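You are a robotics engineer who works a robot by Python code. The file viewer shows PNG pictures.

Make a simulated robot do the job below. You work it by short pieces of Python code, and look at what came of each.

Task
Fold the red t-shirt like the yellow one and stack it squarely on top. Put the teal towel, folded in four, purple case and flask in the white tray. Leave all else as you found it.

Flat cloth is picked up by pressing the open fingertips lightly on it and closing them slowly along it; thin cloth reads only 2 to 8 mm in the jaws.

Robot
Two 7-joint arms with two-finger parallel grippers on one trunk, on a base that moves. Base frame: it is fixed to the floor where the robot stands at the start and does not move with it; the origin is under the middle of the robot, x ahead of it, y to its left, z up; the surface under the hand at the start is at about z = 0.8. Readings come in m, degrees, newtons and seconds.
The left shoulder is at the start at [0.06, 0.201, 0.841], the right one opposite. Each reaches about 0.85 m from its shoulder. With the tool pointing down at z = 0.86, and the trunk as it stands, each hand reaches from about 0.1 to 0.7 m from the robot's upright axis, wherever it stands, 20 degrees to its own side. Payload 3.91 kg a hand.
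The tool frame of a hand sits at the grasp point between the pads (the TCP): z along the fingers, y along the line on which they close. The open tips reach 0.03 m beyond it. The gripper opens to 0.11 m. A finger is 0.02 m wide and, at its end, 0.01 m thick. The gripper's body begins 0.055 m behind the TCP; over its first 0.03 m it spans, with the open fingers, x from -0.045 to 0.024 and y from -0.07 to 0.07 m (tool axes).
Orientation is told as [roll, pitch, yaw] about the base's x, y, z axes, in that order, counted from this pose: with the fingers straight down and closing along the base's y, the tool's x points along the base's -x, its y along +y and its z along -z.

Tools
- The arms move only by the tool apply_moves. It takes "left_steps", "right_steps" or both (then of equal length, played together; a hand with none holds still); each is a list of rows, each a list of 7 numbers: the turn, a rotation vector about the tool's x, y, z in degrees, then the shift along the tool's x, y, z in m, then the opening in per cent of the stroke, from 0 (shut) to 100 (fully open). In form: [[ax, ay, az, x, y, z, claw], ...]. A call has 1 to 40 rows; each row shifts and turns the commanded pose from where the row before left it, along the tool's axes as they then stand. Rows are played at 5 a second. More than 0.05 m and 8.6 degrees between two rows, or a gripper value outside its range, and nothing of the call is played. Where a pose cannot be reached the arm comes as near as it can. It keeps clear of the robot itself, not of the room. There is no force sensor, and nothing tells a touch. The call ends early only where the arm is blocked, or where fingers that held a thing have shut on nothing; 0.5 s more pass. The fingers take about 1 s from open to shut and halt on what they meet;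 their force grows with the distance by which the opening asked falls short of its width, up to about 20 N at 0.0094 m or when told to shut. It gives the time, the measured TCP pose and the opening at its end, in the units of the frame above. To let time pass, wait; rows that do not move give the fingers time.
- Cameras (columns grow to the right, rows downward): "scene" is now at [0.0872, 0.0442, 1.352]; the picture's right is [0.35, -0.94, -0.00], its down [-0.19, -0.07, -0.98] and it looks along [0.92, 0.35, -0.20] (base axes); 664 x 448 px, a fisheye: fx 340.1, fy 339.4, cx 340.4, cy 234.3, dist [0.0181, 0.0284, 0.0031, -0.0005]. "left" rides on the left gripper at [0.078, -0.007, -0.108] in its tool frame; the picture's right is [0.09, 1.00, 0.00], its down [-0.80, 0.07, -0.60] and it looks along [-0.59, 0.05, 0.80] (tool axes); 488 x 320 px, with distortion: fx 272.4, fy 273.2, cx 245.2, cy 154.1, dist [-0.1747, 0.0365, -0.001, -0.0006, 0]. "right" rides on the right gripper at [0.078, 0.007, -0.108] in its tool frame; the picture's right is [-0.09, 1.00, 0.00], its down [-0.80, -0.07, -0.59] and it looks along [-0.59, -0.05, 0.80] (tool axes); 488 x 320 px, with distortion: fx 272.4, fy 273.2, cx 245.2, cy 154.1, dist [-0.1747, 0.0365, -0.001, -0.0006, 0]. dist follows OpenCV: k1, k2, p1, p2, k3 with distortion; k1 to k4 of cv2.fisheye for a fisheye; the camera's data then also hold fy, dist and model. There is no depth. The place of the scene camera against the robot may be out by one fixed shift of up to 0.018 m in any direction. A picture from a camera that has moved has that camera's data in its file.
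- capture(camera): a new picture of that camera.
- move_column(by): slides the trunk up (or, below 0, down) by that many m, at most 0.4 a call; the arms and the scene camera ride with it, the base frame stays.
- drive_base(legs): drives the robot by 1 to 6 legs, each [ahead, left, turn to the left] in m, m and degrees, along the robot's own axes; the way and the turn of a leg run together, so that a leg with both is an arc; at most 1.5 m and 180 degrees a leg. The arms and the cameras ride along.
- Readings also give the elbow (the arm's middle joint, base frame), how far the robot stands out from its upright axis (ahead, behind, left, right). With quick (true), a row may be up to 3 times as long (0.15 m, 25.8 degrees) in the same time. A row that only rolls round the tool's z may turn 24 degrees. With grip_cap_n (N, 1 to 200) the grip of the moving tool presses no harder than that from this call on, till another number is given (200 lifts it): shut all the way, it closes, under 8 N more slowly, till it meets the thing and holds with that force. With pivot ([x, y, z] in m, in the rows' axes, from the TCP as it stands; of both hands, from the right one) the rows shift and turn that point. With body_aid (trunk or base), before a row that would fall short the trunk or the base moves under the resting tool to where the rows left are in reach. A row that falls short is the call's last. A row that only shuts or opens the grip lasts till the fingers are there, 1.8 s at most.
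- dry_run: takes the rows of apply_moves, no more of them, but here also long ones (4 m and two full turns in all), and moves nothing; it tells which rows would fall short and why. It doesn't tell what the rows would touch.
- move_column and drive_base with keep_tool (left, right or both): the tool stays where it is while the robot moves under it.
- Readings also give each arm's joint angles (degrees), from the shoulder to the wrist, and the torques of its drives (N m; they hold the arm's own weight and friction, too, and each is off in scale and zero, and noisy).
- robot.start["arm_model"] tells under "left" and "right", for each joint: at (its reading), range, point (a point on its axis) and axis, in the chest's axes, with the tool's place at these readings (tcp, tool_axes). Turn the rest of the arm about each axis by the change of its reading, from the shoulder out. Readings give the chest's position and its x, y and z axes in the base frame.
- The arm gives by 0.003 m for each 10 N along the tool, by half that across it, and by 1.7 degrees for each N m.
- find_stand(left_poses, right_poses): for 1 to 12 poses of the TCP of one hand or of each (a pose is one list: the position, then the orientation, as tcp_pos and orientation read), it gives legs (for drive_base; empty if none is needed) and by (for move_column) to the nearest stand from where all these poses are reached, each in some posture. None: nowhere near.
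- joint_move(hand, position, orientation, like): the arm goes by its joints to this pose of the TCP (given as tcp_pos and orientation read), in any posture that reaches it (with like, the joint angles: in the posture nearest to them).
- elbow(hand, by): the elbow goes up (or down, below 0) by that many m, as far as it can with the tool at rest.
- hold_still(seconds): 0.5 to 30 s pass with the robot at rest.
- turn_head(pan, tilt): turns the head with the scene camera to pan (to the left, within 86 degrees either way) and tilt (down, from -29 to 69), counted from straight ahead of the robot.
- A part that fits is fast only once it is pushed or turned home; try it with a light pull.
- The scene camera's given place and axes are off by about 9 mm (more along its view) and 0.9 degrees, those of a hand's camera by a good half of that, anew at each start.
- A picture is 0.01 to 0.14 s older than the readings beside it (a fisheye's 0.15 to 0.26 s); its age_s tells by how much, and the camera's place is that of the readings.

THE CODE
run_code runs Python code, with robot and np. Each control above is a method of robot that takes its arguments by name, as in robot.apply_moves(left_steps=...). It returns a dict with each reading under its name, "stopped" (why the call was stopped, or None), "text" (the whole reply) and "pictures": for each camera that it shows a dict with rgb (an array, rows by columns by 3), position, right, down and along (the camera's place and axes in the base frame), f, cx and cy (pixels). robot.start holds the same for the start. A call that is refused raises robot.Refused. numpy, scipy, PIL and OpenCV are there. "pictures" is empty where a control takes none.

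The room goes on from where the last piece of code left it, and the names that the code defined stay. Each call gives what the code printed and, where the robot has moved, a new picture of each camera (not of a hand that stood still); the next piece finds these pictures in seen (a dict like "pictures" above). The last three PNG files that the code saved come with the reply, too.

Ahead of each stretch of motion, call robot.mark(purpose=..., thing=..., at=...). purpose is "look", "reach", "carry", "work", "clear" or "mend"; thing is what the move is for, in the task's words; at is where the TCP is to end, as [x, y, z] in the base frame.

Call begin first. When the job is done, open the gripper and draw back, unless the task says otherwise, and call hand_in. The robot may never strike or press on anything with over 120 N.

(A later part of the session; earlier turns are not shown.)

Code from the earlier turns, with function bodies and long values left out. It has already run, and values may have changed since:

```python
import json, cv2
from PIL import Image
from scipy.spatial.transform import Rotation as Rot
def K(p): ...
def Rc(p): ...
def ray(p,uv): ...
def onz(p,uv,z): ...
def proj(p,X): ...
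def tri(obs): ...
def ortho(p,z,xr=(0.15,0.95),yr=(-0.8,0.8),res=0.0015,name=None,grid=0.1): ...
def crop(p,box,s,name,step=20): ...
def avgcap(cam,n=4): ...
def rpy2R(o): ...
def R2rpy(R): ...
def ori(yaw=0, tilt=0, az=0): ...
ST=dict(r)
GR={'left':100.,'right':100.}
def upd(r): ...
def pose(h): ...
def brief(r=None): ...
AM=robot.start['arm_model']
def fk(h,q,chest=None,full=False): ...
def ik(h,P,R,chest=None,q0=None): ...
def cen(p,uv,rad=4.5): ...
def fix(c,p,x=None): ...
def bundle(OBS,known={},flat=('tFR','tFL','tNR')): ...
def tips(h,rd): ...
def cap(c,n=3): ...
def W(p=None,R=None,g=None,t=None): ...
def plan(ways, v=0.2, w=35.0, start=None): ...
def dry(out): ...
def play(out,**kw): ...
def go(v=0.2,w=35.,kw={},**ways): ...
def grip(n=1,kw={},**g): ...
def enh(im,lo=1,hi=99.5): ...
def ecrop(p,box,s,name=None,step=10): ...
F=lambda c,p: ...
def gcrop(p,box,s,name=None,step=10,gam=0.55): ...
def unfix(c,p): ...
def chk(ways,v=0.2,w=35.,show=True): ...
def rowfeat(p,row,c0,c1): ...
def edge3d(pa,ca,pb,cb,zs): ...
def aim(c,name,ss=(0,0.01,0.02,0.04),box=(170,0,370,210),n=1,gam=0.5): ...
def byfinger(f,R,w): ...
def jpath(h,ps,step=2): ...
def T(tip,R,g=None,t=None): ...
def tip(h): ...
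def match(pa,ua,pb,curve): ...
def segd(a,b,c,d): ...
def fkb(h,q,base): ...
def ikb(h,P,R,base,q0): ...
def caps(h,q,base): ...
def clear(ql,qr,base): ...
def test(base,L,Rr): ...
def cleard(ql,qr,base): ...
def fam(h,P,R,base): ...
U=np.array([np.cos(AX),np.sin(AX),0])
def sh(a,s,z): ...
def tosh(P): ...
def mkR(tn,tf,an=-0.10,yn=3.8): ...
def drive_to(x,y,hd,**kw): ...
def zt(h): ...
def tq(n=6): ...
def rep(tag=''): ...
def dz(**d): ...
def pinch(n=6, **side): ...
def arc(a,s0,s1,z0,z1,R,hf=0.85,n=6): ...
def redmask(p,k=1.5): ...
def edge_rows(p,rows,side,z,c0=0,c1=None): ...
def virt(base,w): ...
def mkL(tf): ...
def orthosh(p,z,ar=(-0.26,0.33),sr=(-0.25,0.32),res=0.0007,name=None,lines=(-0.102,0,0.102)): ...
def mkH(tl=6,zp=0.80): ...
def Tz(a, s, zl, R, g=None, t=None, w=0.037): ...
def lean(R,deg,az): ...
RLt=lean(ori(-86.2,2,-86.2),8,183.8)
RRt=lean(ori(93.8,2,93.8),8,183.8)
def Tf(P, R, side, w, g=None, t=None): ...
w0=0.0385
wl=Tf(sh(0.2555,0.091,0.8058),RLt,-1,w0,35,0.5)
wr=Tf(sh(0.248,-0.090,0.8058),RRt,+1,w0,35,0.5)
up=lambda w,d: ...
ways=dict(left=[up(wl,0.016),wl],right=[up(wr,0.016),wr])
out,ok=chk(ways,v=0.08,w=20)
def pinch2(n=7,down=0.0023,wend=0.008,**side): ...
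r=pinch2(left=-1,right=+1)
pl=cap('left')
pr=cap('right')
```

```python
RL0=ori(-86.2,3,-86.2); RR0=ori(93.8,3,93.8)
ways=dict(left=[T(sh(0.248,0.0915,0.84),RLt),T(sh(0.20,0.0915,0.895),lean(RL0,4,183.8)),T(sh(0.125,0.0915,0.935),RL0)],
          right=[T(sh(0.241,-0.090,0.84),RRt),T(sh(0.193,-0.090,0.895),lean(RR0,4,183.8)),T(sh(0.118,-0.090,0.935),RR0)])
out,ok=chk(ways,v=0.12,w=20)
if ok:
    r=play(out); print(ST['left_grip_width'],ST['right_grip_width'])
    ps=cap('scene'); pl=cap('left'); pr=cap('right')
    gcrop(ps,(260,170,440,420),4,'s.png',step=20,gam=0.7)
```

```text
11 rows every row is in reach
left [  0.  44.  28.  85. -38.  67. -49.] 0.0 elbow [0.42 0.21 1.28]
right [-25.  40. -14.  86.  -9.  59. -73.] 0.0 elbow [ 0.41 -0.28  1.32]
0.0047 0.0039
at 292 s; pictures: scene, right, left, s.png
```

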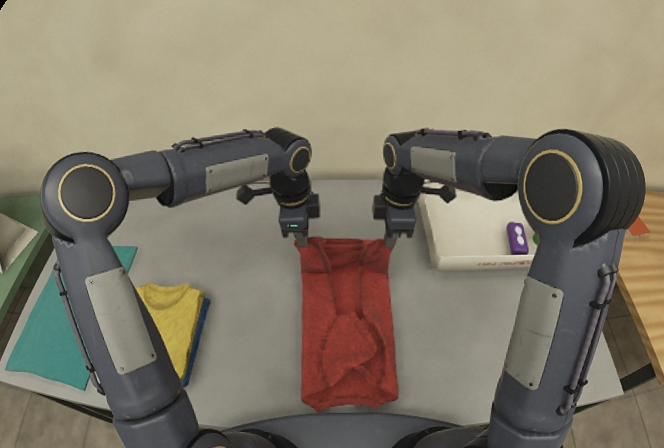

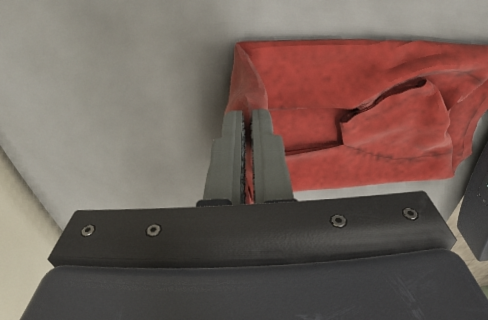

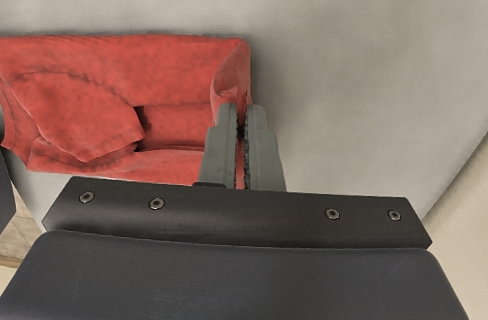

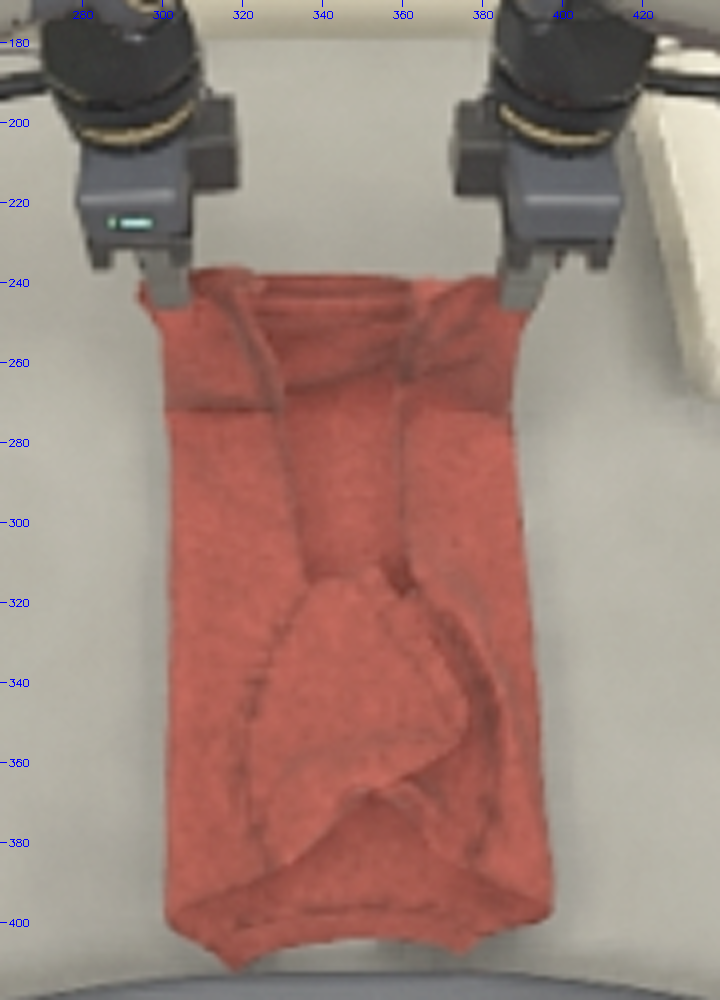

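```python
print(ST['time_s'], tosh(tip('left')), tip('left'))
if abs(tosh(tip('left'))[0,0]-0.125)<0.01:
    robot.mark(purpose='work',thing='red t-shirt',at=[float(x) for x in sh(-0.13,0.09,0.85)])
    c=np.array(ST['chest position'][:2])-0.135*U[:2]
    r=drive_to(c[0],c[1],2.6); brief(r); print(tosh(tip('left')),tosh(tip('right')))
    ways=dict(left=[T(sh(-0.075,0.089,0.905),RL0),T(sh(-0.118,0.087,0.858),lean(RL0,4,3.8))],
              right=[T(sh(-0.080,-0.087,0.905),RR0),T(sh(-0.123,-0.085,0.858),lean(RR0,4,3.8))])
    out,ok=chk(ways,v=0.10,w=20)
    if ok and not r['stopped']:
        r=play(out); print(ST['left_grip_width'],ST['right_grip_width'])
    ps=cap('scene'); pl=cap('left'); pr=cap('right')
    orthosh(ps,0.808,ar=(-0.26,0.15),sr=(-0.2,0.2),res=0.0005,name='o.png')
    Image.fromarray(cv2.resize(np.hstack([pl['rgb'],pr['rgb']]),None,fx=1.5,fy=1.5,interpolation=cv2.INTER_CUBIC)).save('h.png')
```

```text
291.9 [[0.1251 0.0907]] [0.6528 0.0188 0.9326]
left [0.519, 0.011, 0.9629] [-0.1, -2.8, -86.3] w 0.0047 q [0.3, 43.9, 27.7, 84.6, -38.3, 67.4, -48.5]
right [0.5221, -0.1725, 0.9628] [-0.2, -2.7, 93.7] w 0.0039 q [-24.9, 39.7, -13.6, 86.9, -9.6, 58.6, -71.7]
t 293.7 base [0.0083, -0.0981, 2.6] chest [0.0095, -0.0963, 1.0505]
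[[-0.009   0.0903]] [[-0.0179 -0.0901]]
9 rows every row is in reach
left [ -2.  38.  22. 115. -49.  43. -29.] 0.0 elbow [0.26 0.2  1.3 ]
right [-32.  36. -18. 116. -14.  31. -63.] 0.0 elbow [ 0.25 -0.28  1.34]
0.0047 0.0039
at 296 s; pictures: scene, right, left, o.png, h.png
```

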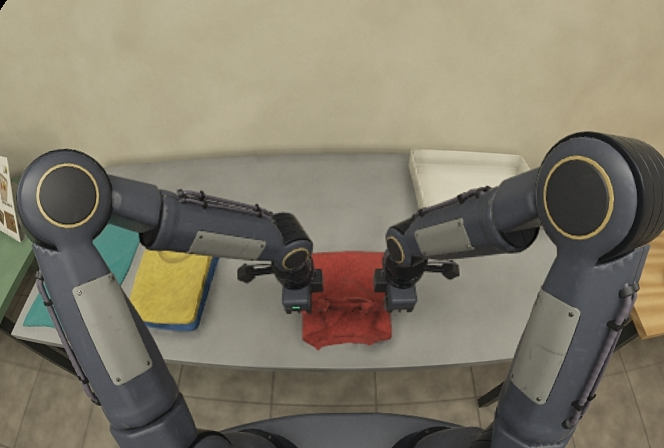

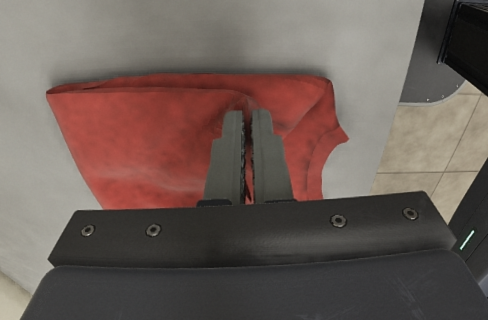

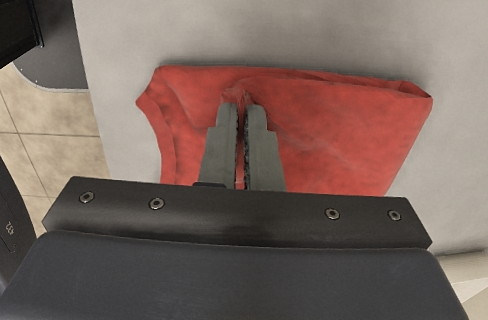

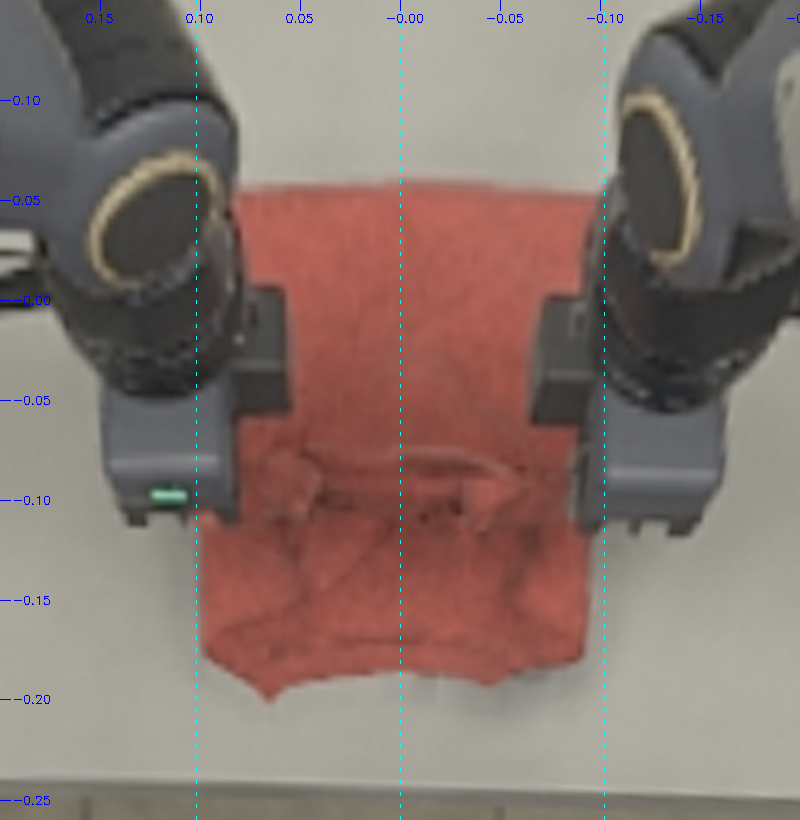

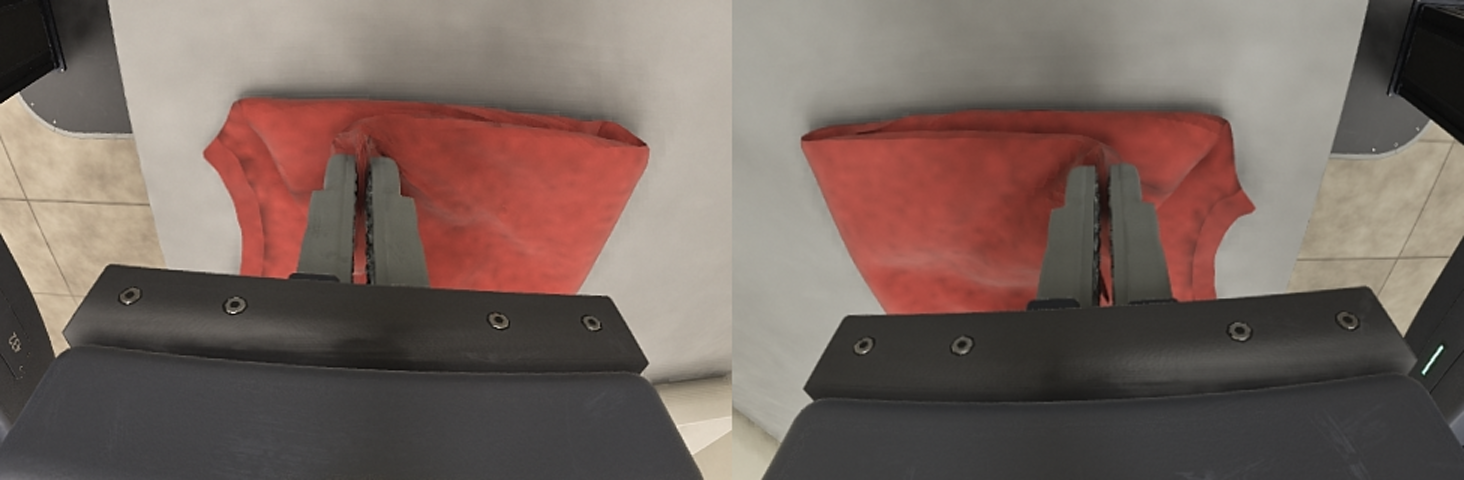

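```python
RLb=lean(RL0,12,3.8); RRb=lean(RR0,12,3.8)
ways=dict(left=[T(sh(-0.140,0.085,0.834),lean(RL0,8,3.8)),T(sh(-0.149,0.084,0.819),RLb,t=0.4)],
          right=[T(sh(-0.145,-0.083,0.834),lean(RR0,8,3.8)),T(sh(-0.153,-0.081,0.819),RRb,t=0.4)])
out,ok=chk(ways,v=0.06,w=20)
if ok:
    r=play(out); print(ST['left_grip_width'],ST['right_grip_width']); rep()
    ps=cap('scene'); pl=cap('left'); pr=cap('right')
    orthosh(ps,0.812,ar=(-0.26,0.15),sr=(-0.2,0.2),res=0.0005,name='o.png')
    Image.fromarray(np.hstack([gcrop(pl,(150,50,310,200),4,gam=0.7),gcrop(pr,(180,60,340,210),4,gam=0.7)])).save('h.png')
```

```text
7 rows every row is in reach
left [-14.  40.  10. 127. -75.  28.   1.] 0.0 elbow [0.27 0.16 1.31]
right [-42.  41. -27. 129. -18.   9. -54.] 0.0 elbow [ 0.24 -0.24  1.34]
0.0047 0.0039
 l z=0.8187 tq=[-3.12, -10.02, 1.95, -1.8, -0.05, 0.01] r z=0.8174 tq=[-3.18, -8.91, 0.44, -1.8, -0.04, -0.22]
at 300 s; pictures: scene, right, left, o.png, h.png
```

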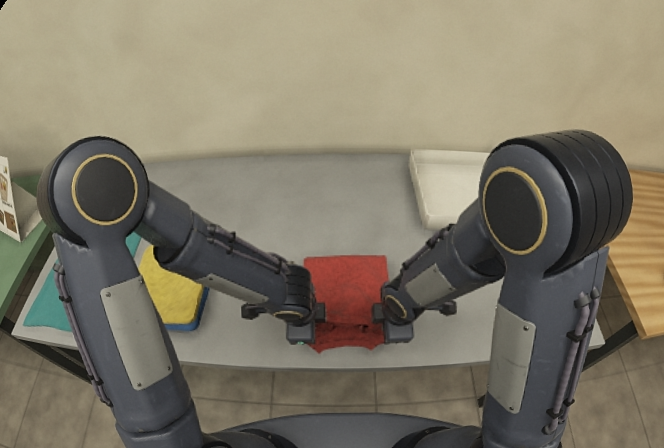

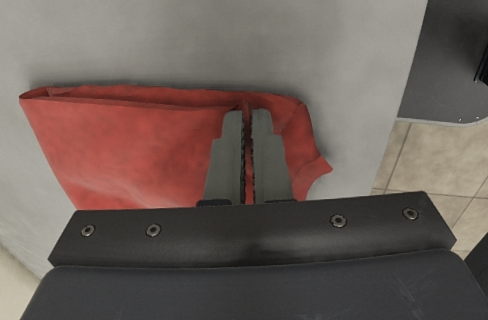

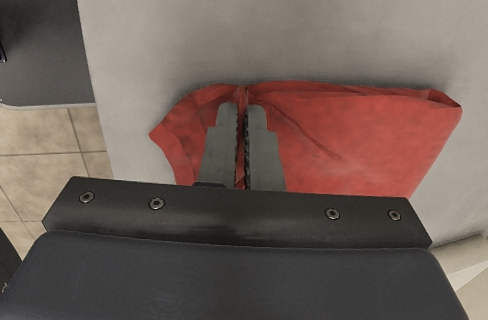

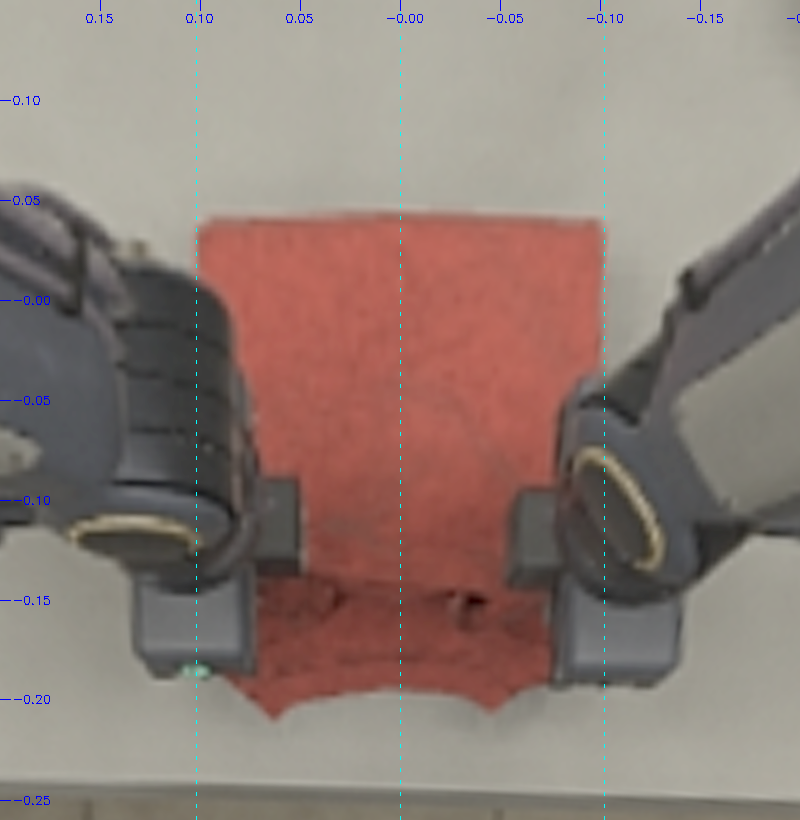

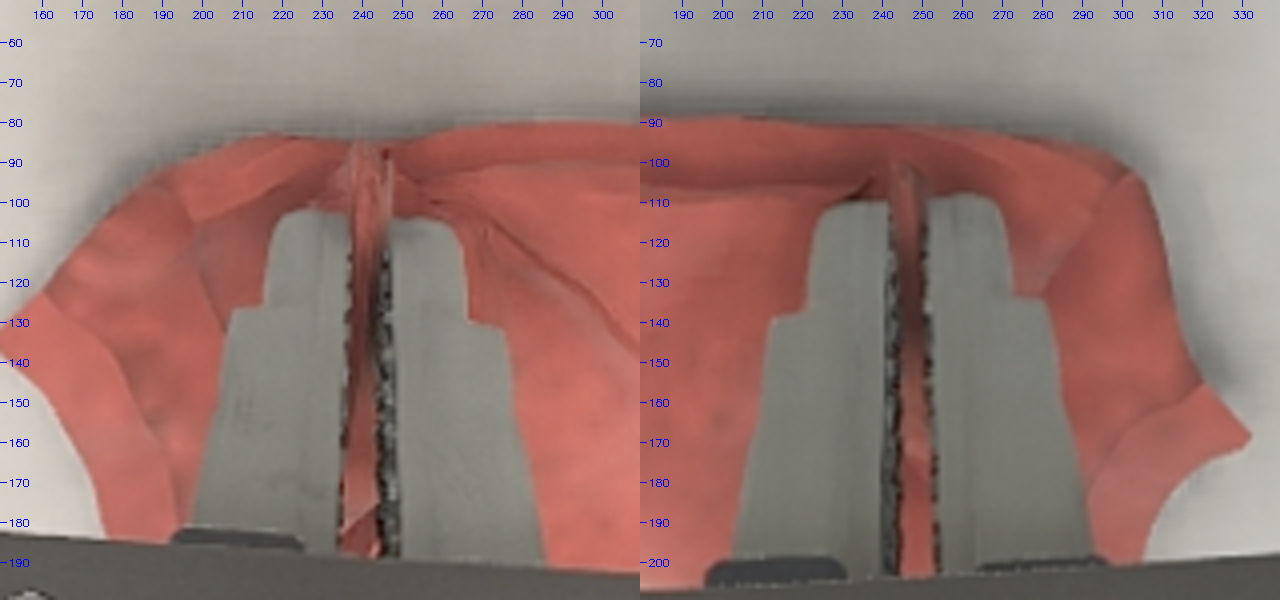

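```python
ps=cap('scene',8)
gcrop(ps,(290,290,405,365),10,'s.png',step=10,gam=0.6)
Image.fromarray(np.hstack([gcrop(pl,(130,50,480,220),2,gam=0.6,step=50),gcrop(pr,(10,50,360,220),2,gam=0.6,step=50)])).save('h.png')
print(tosh(tip('left')),tosh(tip('right')))
for nm,p,uvs in (('L',pl,[(149,134),(160,122),(190,93),(463,107),(450,97)]),('R',pr,[(332,168),(320,156),(303,103),(20,97)])):
    for z in (0.803,0.812): print(nm,z,[tosh(onz(p,uv,z)).round(3).tolist()[0] for uv in uvs])
```

```text
[[-0.1484  0.0835]] [[-0.1527 -0.0813]]
L 0.803 [[-0.204, 0.063], [-0.196, 0.072], [-0.176, 0.092], [0.074, 0.081], [0.047, 0.091]]
L 0.812 [[-0.203, 0.069], [-0.195, 0.078], [-0.176, 0.097], [0.059, 0.086], [0.034, 0.096]]
R 0.803 [[-0.207, -0.037], [-0.198, -0.047], [-0.184, -0.087], [0.056, -0.089]]
R 0.812 [[-0.206, -0.045], [-0.197, -0.055], [-0.184, -0.092], [0.041, -0.094]]
at 300 s; pictures: s.png, h.png
```

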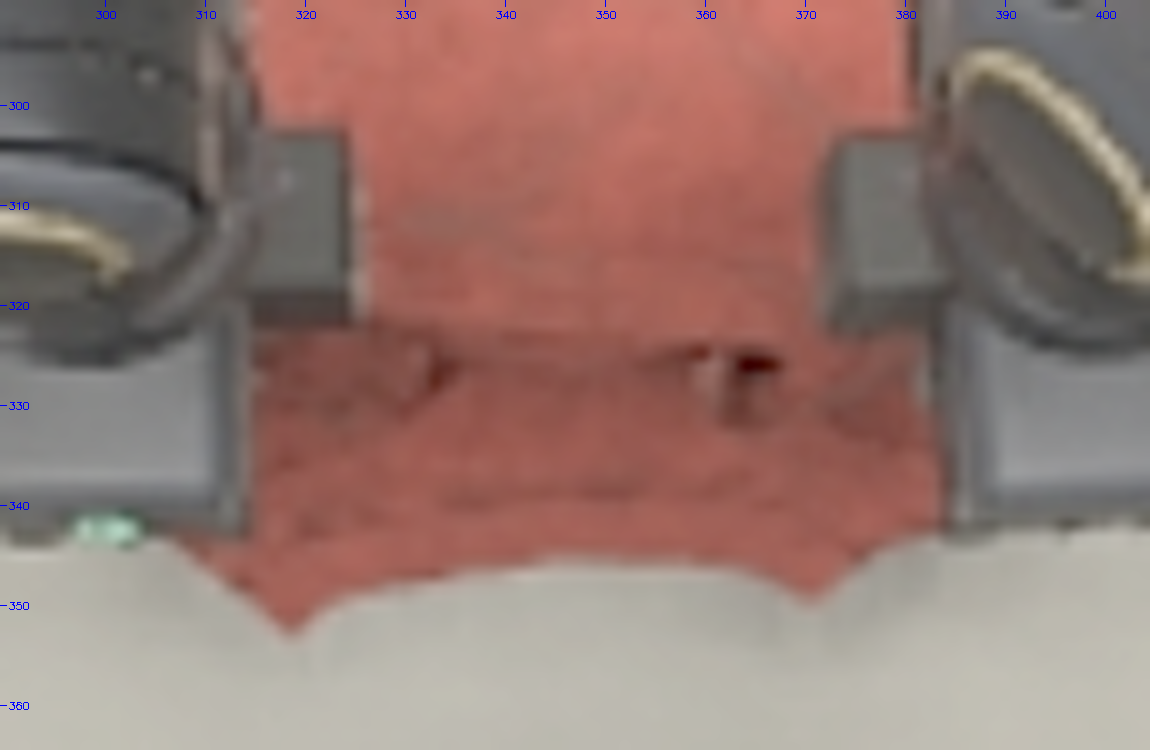

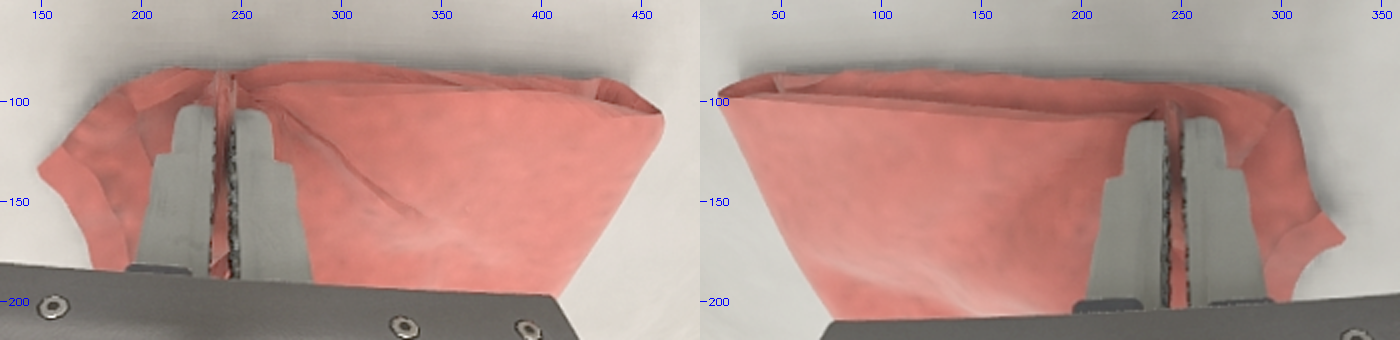

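```python
def fedge(h,side):
    p,R=pose(h); return p+0.03*R[:,2]+side*ST[h+'_grip_width']/2*R[:,1]
fl=fedge('left',+1); fr=fedge('right',-1); print(tosh(fl),fl,tosh(fr),fr)
w1=0.055
ways=dict(left=[Tf(fl+[0,0,0.002],RLb,+1,0.02,18,0.5),Tf(fl+[0,0,0.007],RLb,+1,w1,50,0.7)],
          right=[Tf(fr+[0,0,0.002],RRb,-1,0.02,18,0.5),Tf(fr+[0,0,0.007],RRb,-1,w1,50,0.7)])
out,ok=chk(ways,v=0.06,w=20)
if ok:
    robot.mark(purpose='reach',thing='red t-shirt',at=[float(x) for x in ways['left'][-1]['p']])
    r=play(out); print(ST['left_grip_width'],ST['right_grip_width']); rep()
    ps=cap('scene',6); pl=cap('left'); pr=cap('right')
    gcrop(ps,(290,290,405,365),10,'s.png',step=10,gam=0.6)
    Image.fromarray(np.hstack([gcrop(pl,(130,50,330,200),4,gam=0.7),gcrop(pr,(160,60,360,210),4,gam=0.7)])).save('h.png')
```

```text
[[-0.1461  0.0835]] [ 0.3827 -0.0063  0.8202] [[-0.1508 -0.0813]] [ 0.3889 -0.1711  0.8187]
8 rows every row is in reach
left [-19.  38.   7. 131. -77.  25.   7.] 0.0 elbow [0.25 0.14 1.32]
right [-45.  40. -28. 133. -21.   6. -50.] 0.0 elbow [ 0.23 -0.23  1.35]
0.0559 0.0554
 l z=0.8143 tq=[-3.0, -9.88, 1.81, -2.05, -0.13, 0.06] r z=0.8138 tq=[-2.95, -8.68, 0.16, -1.92, -0.04, -0.21]
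at 302 s; pictures: scene, right, left, s.png, h.png
```

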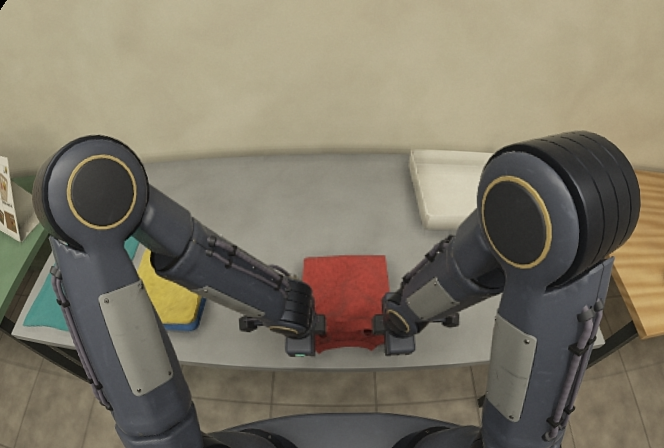

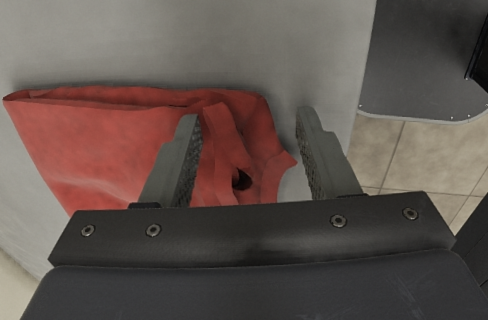

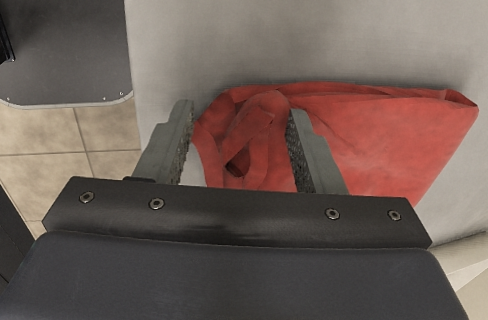

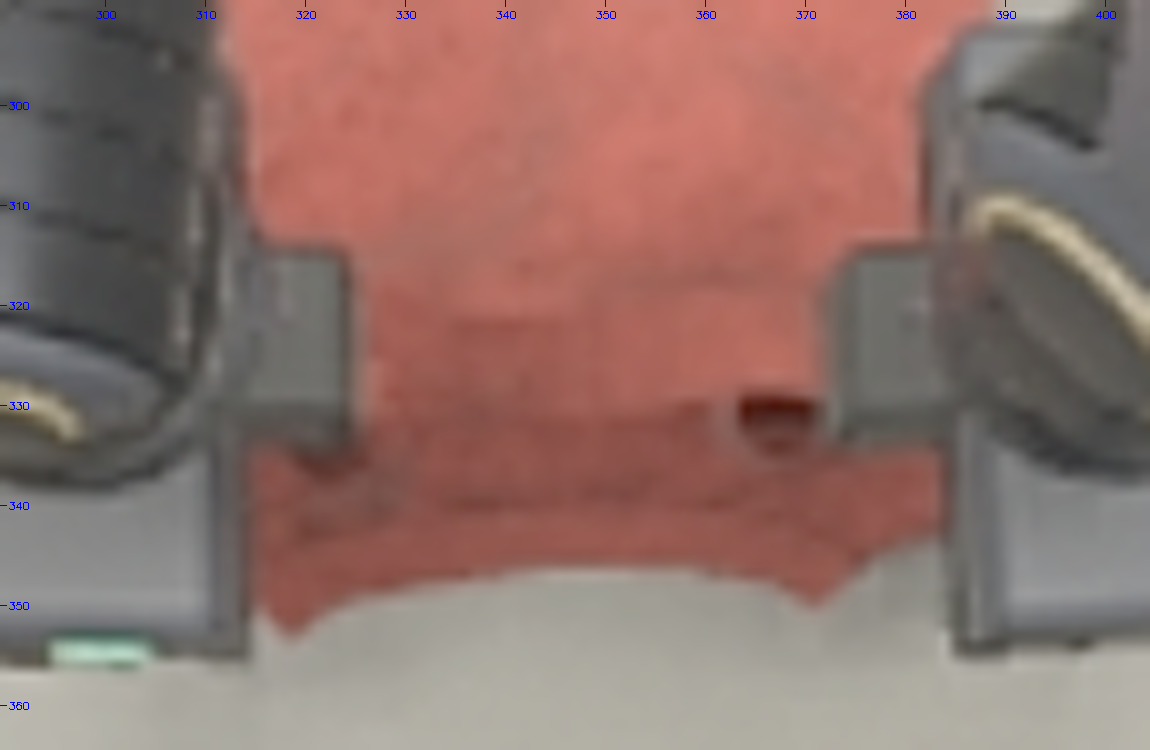

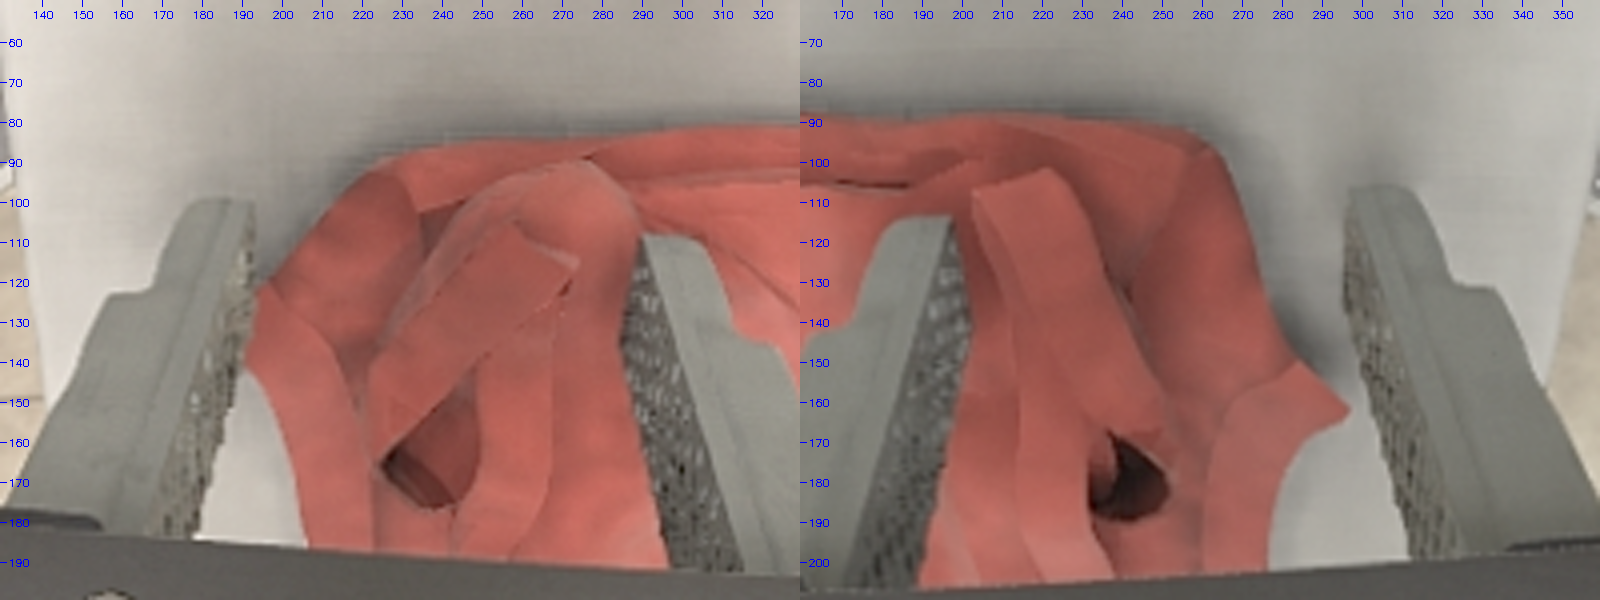

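```python
for nm,p,uvs in (('L',pl,[(194,121),(225,91),(190,140)]),('R',pr,[(263,97),(275,135),(284,150),(297,162)])):
    for z in (0.804,0.81): print(nm,z,[tosh(onz(p,uv,z)).round(3).tolist()[0] for uv in uvs])
for nm,p,uvs in (('Lhem',pl,[(275,90),(245,103),(222,143),(245,185),(273,116)]),('Rhem',pr,[(222,102),(203,108),(250,160),(233,185)])):
    for z in (0.815,0.825): print(nm,z,[tosh(onz(p,uv,z)).round(3).tolist()[0] for uv in uvs])
print(AM['right']['range'])
print(tosh(fedge('left',1)),tosh(fedge('left',-1)),tosh(fedge('right',-1)),tosh(fedge('right',1)))
for tl in (16,20,24):
    ways=dict(left=[Tf(sh(-0.151,0.0835,0.812),lean(RL0,tl,3.8),+1,0.047,43)],right=[Tf(sh(-0.154,-0.0813,0.812),lean(RR0,tl,3.8),-1,0.047,43)])
    chk(ways,v=0.06,w=10)
```

```text
L 0.804 [[-0.198, 0.072], [-0.178, 0.093], [-0.201, 0.056]]
L 0.81 [[-0.198, 0.076], [-0.179, 0.096], [-0.201, 0.061]]
R 0.804 [[-0.185, -0.089], [-0.192, -0.061], [-0.198, -0.049], [-0.207, -0.039]]
R 0.81 [[-0.186, -0.093], [-0.192, -0.066], [-0.198, -0.054], [-0.207, -0.044]]
Lhem 0.815 [[-0.15, 0.099], [-0.168, 0.09], [-0.181, 0.061], [-0.161, 0.018], [-0.148, 0.08]]
Lhem 0.825 [[-0.154, 0.104], [-0.17, 0.096], [-0.182, 0.068], [-0.164, 0.029], [-0.152, 0.087]]
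Rhem 0.815 [[-0.162, -0.091], [-0.149, -0.087], [-0.176, -0.047], [-0.161, -0.021]]
Rhem 0.825 [[-0.166, -0.097], [-0.154, -0.093], [-0.178, -0.056], [-0.165, -0.032]]
[[-129.0, 129.0], [-84.0, 118.0], [-147.0, 147.0], [2.0, 152.0], [-164.0, 164.0], [-115.0, 115.0], [-172.0, 172.0]]
[[-0.1453  0.084 ]] [[-0.2     0.0839]] [[-0.1501 -0.081 ]] [[-0.2043 -0.0809]]
4 rows every row is in reach
left [-19.  42.   7. 134. -99.  27.  29.] 0.0 elbow [0.27 0.13 1.31]
right [-50.  46. -33. 136. -19.  -4. -49.] 0.0 elbow [ 0.23 -0.19  1.33]
7 rows every row is in reach
left [ -17.   44.    9.  136. -111.   32.   41.] 0.0 elbow [0.28 0.14 1.3 ]
right [-54.  49. -37. 138. -16. -11. -49.] 0.0 elbow [ 0.22 -0.17  1.33]
9 rows every row is in reach
left [ -16.   46.   12.  138. -120.   39.   50.] 0.0 elbow [0.29 0.14 1.29]
right [-58.  53. -39. 140. -12. -19. -49.] 0.0 elbow [ 0.21 -0.14  1.32]
at 302 s; pictures: scene
```

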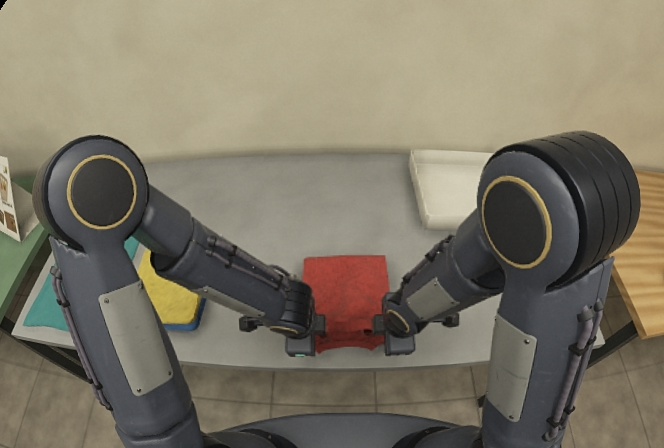

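```python
RLc=lean(RL0,17,3.8); RRc=lean(RR0,17,3.8)
s17=np.sin(np.radians(17))
zf=lambda w:max(0.8095,0.7995+(w+0.007)*s17)
ways=dict(left=[Tf(sh(-0.149,0.0845,zf(0.055)),RLc,+1,0.055,49,1.0)],right=[Tf(sh(-0.149,-0.0815,zf(0.051)),RRc,-1,0.051,46,1.0)])
out,ok=chk(ways,v=0.06,w=10)
if ok:
    r=play(out); brief(r); rep()
    print(tosh(fedge('left',1)),tosh(fedge('left',-1)),tosh(fedge('right',-1)),tosh(fedge('right',1)),fedge('left',1),fedge('right',-1))
    pl=cap('left'); pr=cap('right')
    Image.fromarray(np.hstack([gcrop(pl,(130,50,330,200),4,gam=0.7),gcrop(pr,(160,60,360,210),4,gam=0.7)])).save('h.png')
```

```text
7 rows every row is in reach
left [ -20.   41.    6.  135. -101.   27.   32.] 0.0 elbow [0.27 0.13 1.32]
right [-51.  46. -34. 136. -19.  -5. -49.] 0.0 elbow [ 0.23 -0.19  1.34]
left [0.344, -0.0069, 0.8401] [16.7, -3.2, -87.0] w 0.0551 q [-21.9, 40.5, 4.0, 134.9, -99.6, 25.0, 31.1]
right [0.3569, -0.1749, 0.8397] [-16.5, -3.2, 94.6] w 0.052 q [-49.8, 44.5, -33.4, 135.7, -19.5, -3.6, -48.5]
t 304.0 base [0.0084, -0.0981, 2.6] chest [0.0083, -0.0962, 1.0506]
 l z=0.8029 tq=[-2.34, -6.54, 0.62, -0.77, 0.07, -0.11] r z=0.8030 tq=[-2.75, -6.22, 0.14, -1.47, 0.13, -0.17]
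[[-0.1497  0.0839]] [[-0.2025  0.0837]] [[-0.1496 -0.0813]] [[-0.1994 -0.0812]] [ 0.379  -0.0062  0.8193] [ 0.3901 -0.171   0.8184]
at 304 s; pictures: scene, right, left, h.png
```

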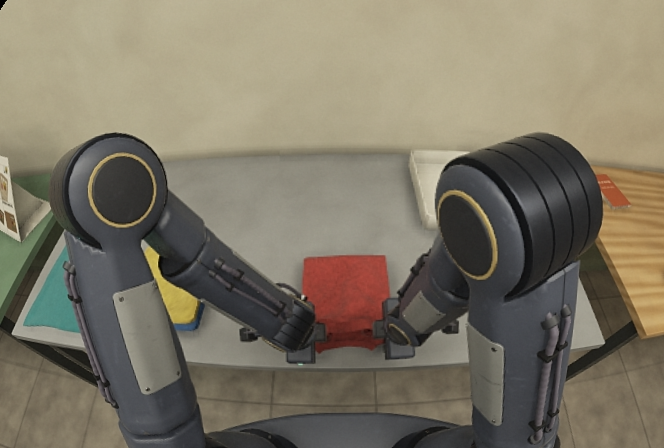

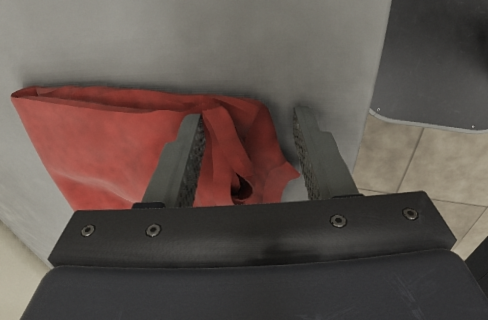

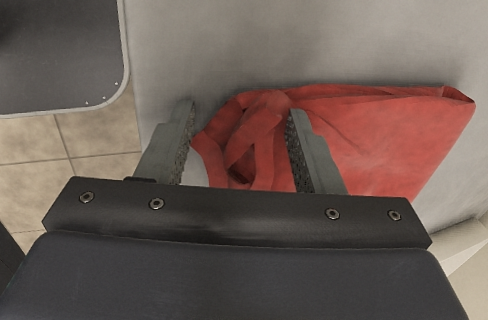

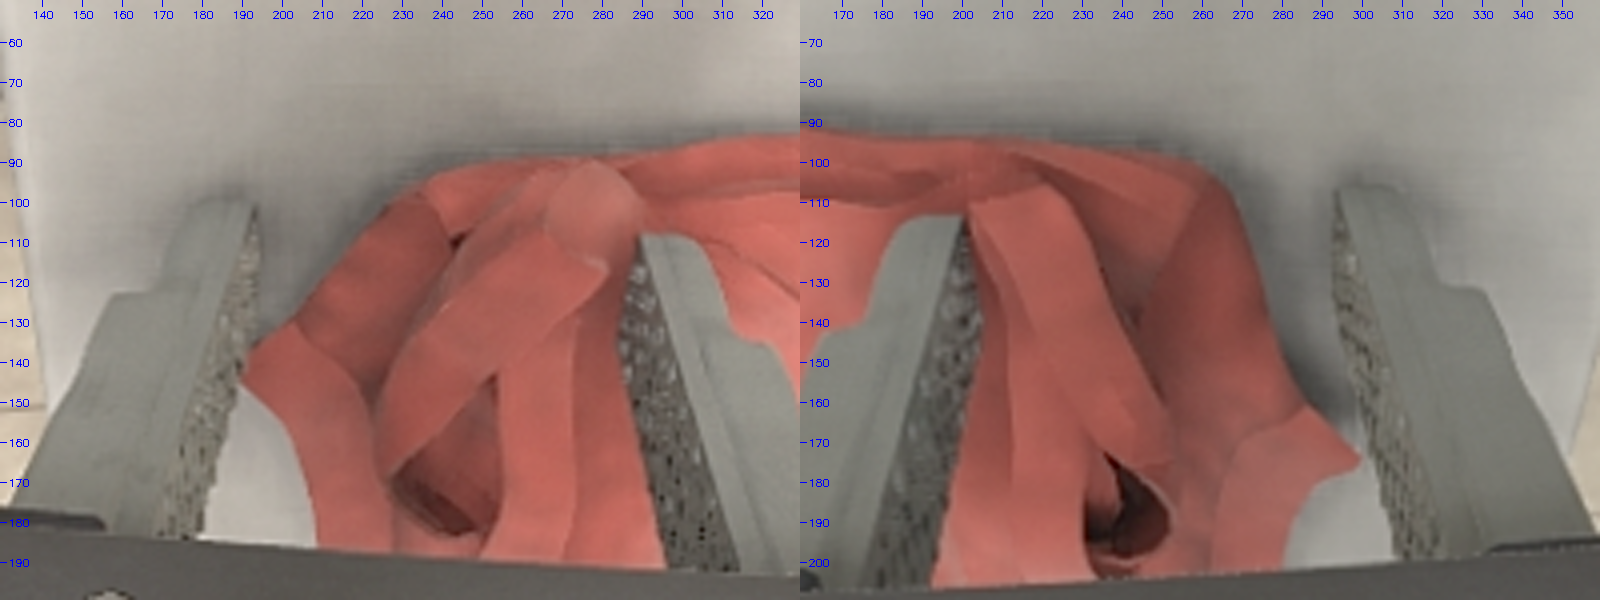

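```python
def pinch3(side,zf,n=9,wend=0.011):
    o={}
    for h,s in side.items():
        R=pose(h)[1]; g=GR[h]; gs=np.linspace(g,0,n+1)[1:].tolist()+[0,0]; ws=np.maximum([g*0.0011,g*0.0011]+[x*0.0011 for x in gs[:-1]],wend); o[h]=[]
        for i,gi in enumerate(gs):
            v=np.array([0,-s*(ws[i+1]-ws[i])/2,0])+R.T@[0,0,zf(ws[i+1])-zf(ws[i])]
            o[h].append([0,0,0,*map(float,v),float(gi)])
    return play(o)
robot.mark(purpose='reach',thing='red t-shirt',at=[float(x) for x in sh(-0.163,0.085,0.84)])
r=pinch3(dict(left=+1,right=-1),zf); rep(); print(ST['left_grip_width'],ST['right_grip_width'],tosh(fedge('left',1)),tosh(fedge('right',-1)),fedge('left',1),fedge('right',-1))
ps=cap('scene',4); pl=cap('left'); pr=cap('right')
orthosh(ps,0.812,ar=(-0.26,0.15),sr=(-0.2,0.2),res=0.0005,name='o.png')
Image.fromarray(np.hstack([gcrop(pl,(150,50,330,200),4,gam=0.7),gcrop(pr,(160,60,340,210),4,gam=0.7)])).save('h.png')
```

```text
l z=0.8074 tq=[-2.34, -8.73, 0.86, -1.55, -0.14, 0.25] r z=0.8060 tq=[-3.4, -8.83, -0.3, -1.72, 0.03, -0.21]
0.0091 0.0083 [[-0.1505  0.0839]] [[-0.151  -0.0817]] [ 0.3782 -0.0063  0.8106] [ 0.3887 -0.1715  0.8089]
at 312 s; pictures: scene, right, left, o.png, h.png
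```

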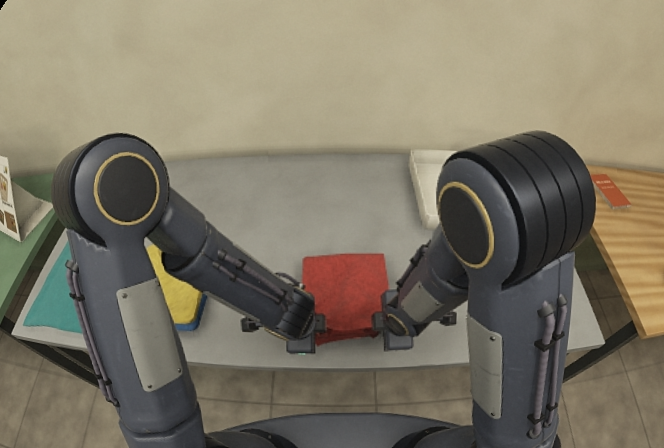

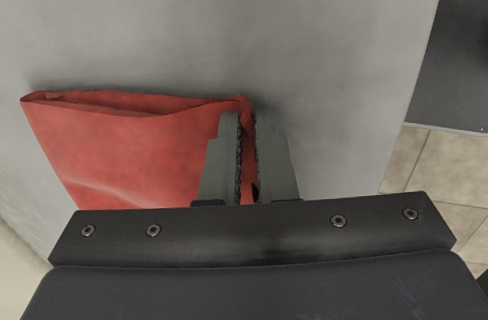

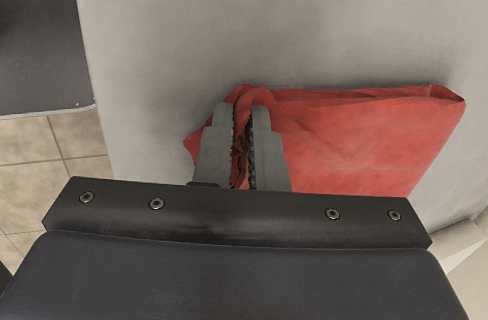

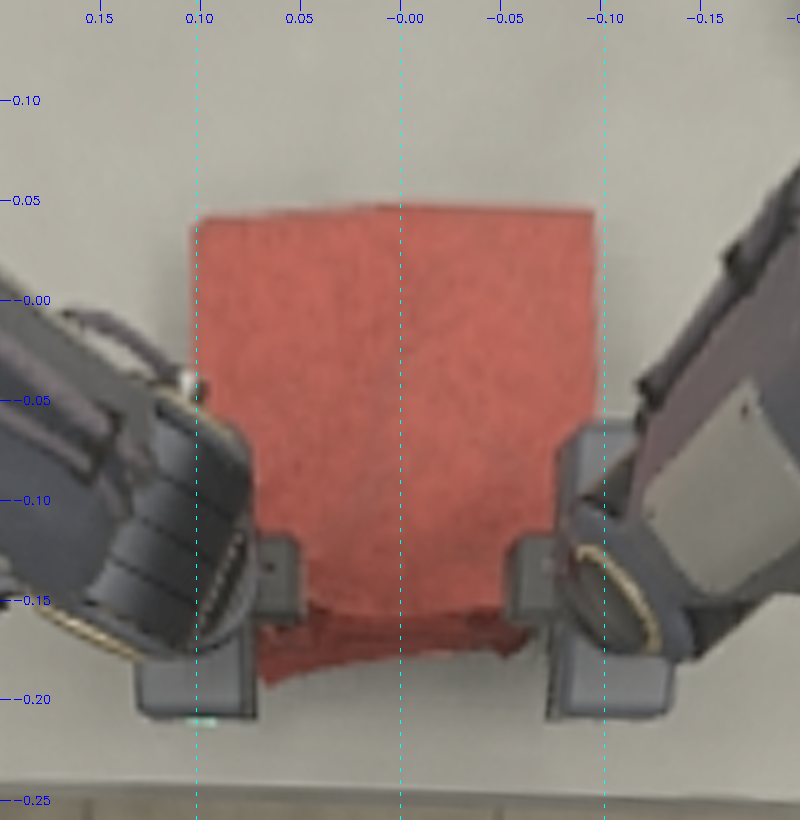

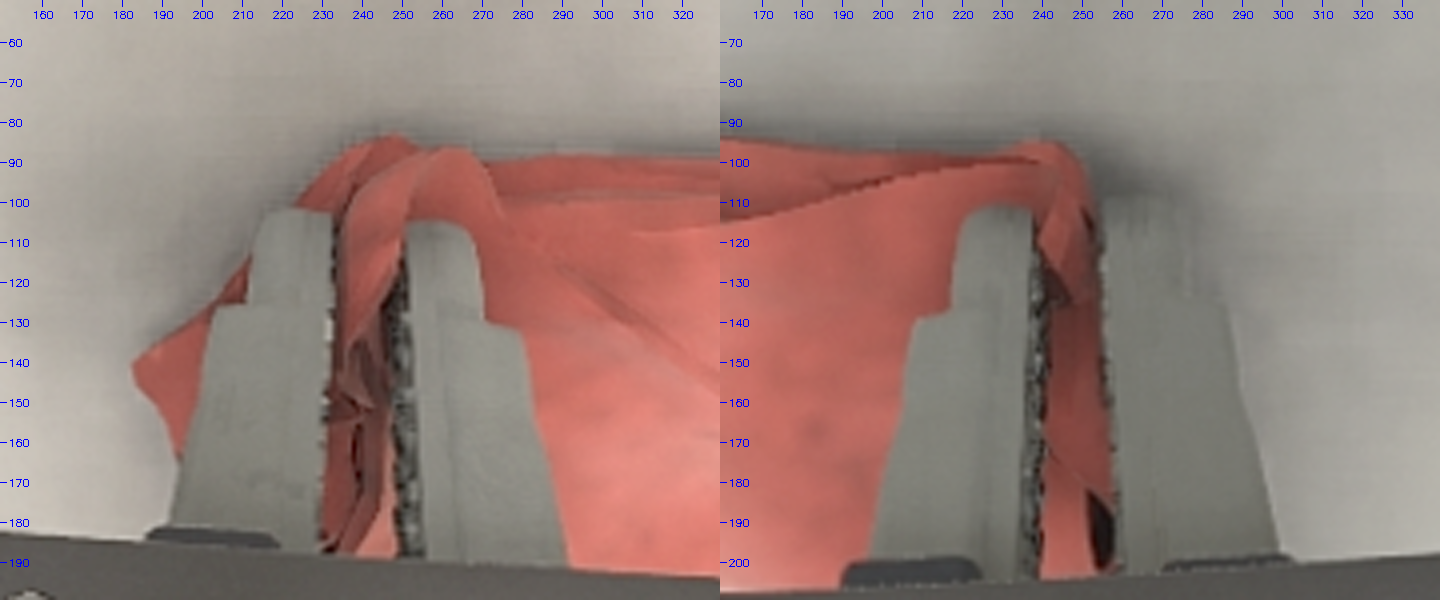

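```python
robot.mark(purpose='carry',thing='red t-shirt',at=[0.56,0.36,0.87])
ways=dict(left=[T(sh(-0.145,0.0845,0.835),lean(RL0,14,3.8)),T(sh(-0.125,0.0845,0.875),lean(RL0,8,3.8))],right=[T(sh(-0.145,-0.082,0.835),lean(RR0,14,3.8)),T(sh(-0.125,-0.082,0.875),lean(RR0,8,3.8))])
out,ok=chk(ways,v=0.08,w=15)
if ok:
    r=play(out); print(ST['left_grip_width'],ST['right_grip_width'])
    ps=cap('scene',6); pl=cap('left'); pr=cap('right')
    gcrop(ps,(280,240,415,365),8,'s.png',step=10,gam=0.6)
    Image.fromarray(np.hstack([gcrop(pl,(150,50,350,200),4,gam=0.7),gcrop(pr,(140,60,340,210),4,gam=0.7)])).save('h.png')
```

```text
7 rows every row is in reach
left [ -3.  34.  24. 119. -53.  42. -23.] 0.0 elbow [0.24 0.2  1.32]
right [-37.  33. -21. 119. -16.  29. -60.] 0.0 elbow [ 0.22 -0.28  1.35]
0.0062 0.0068
at 314 s; pictures: scene, right, left, s.png, h.png
```

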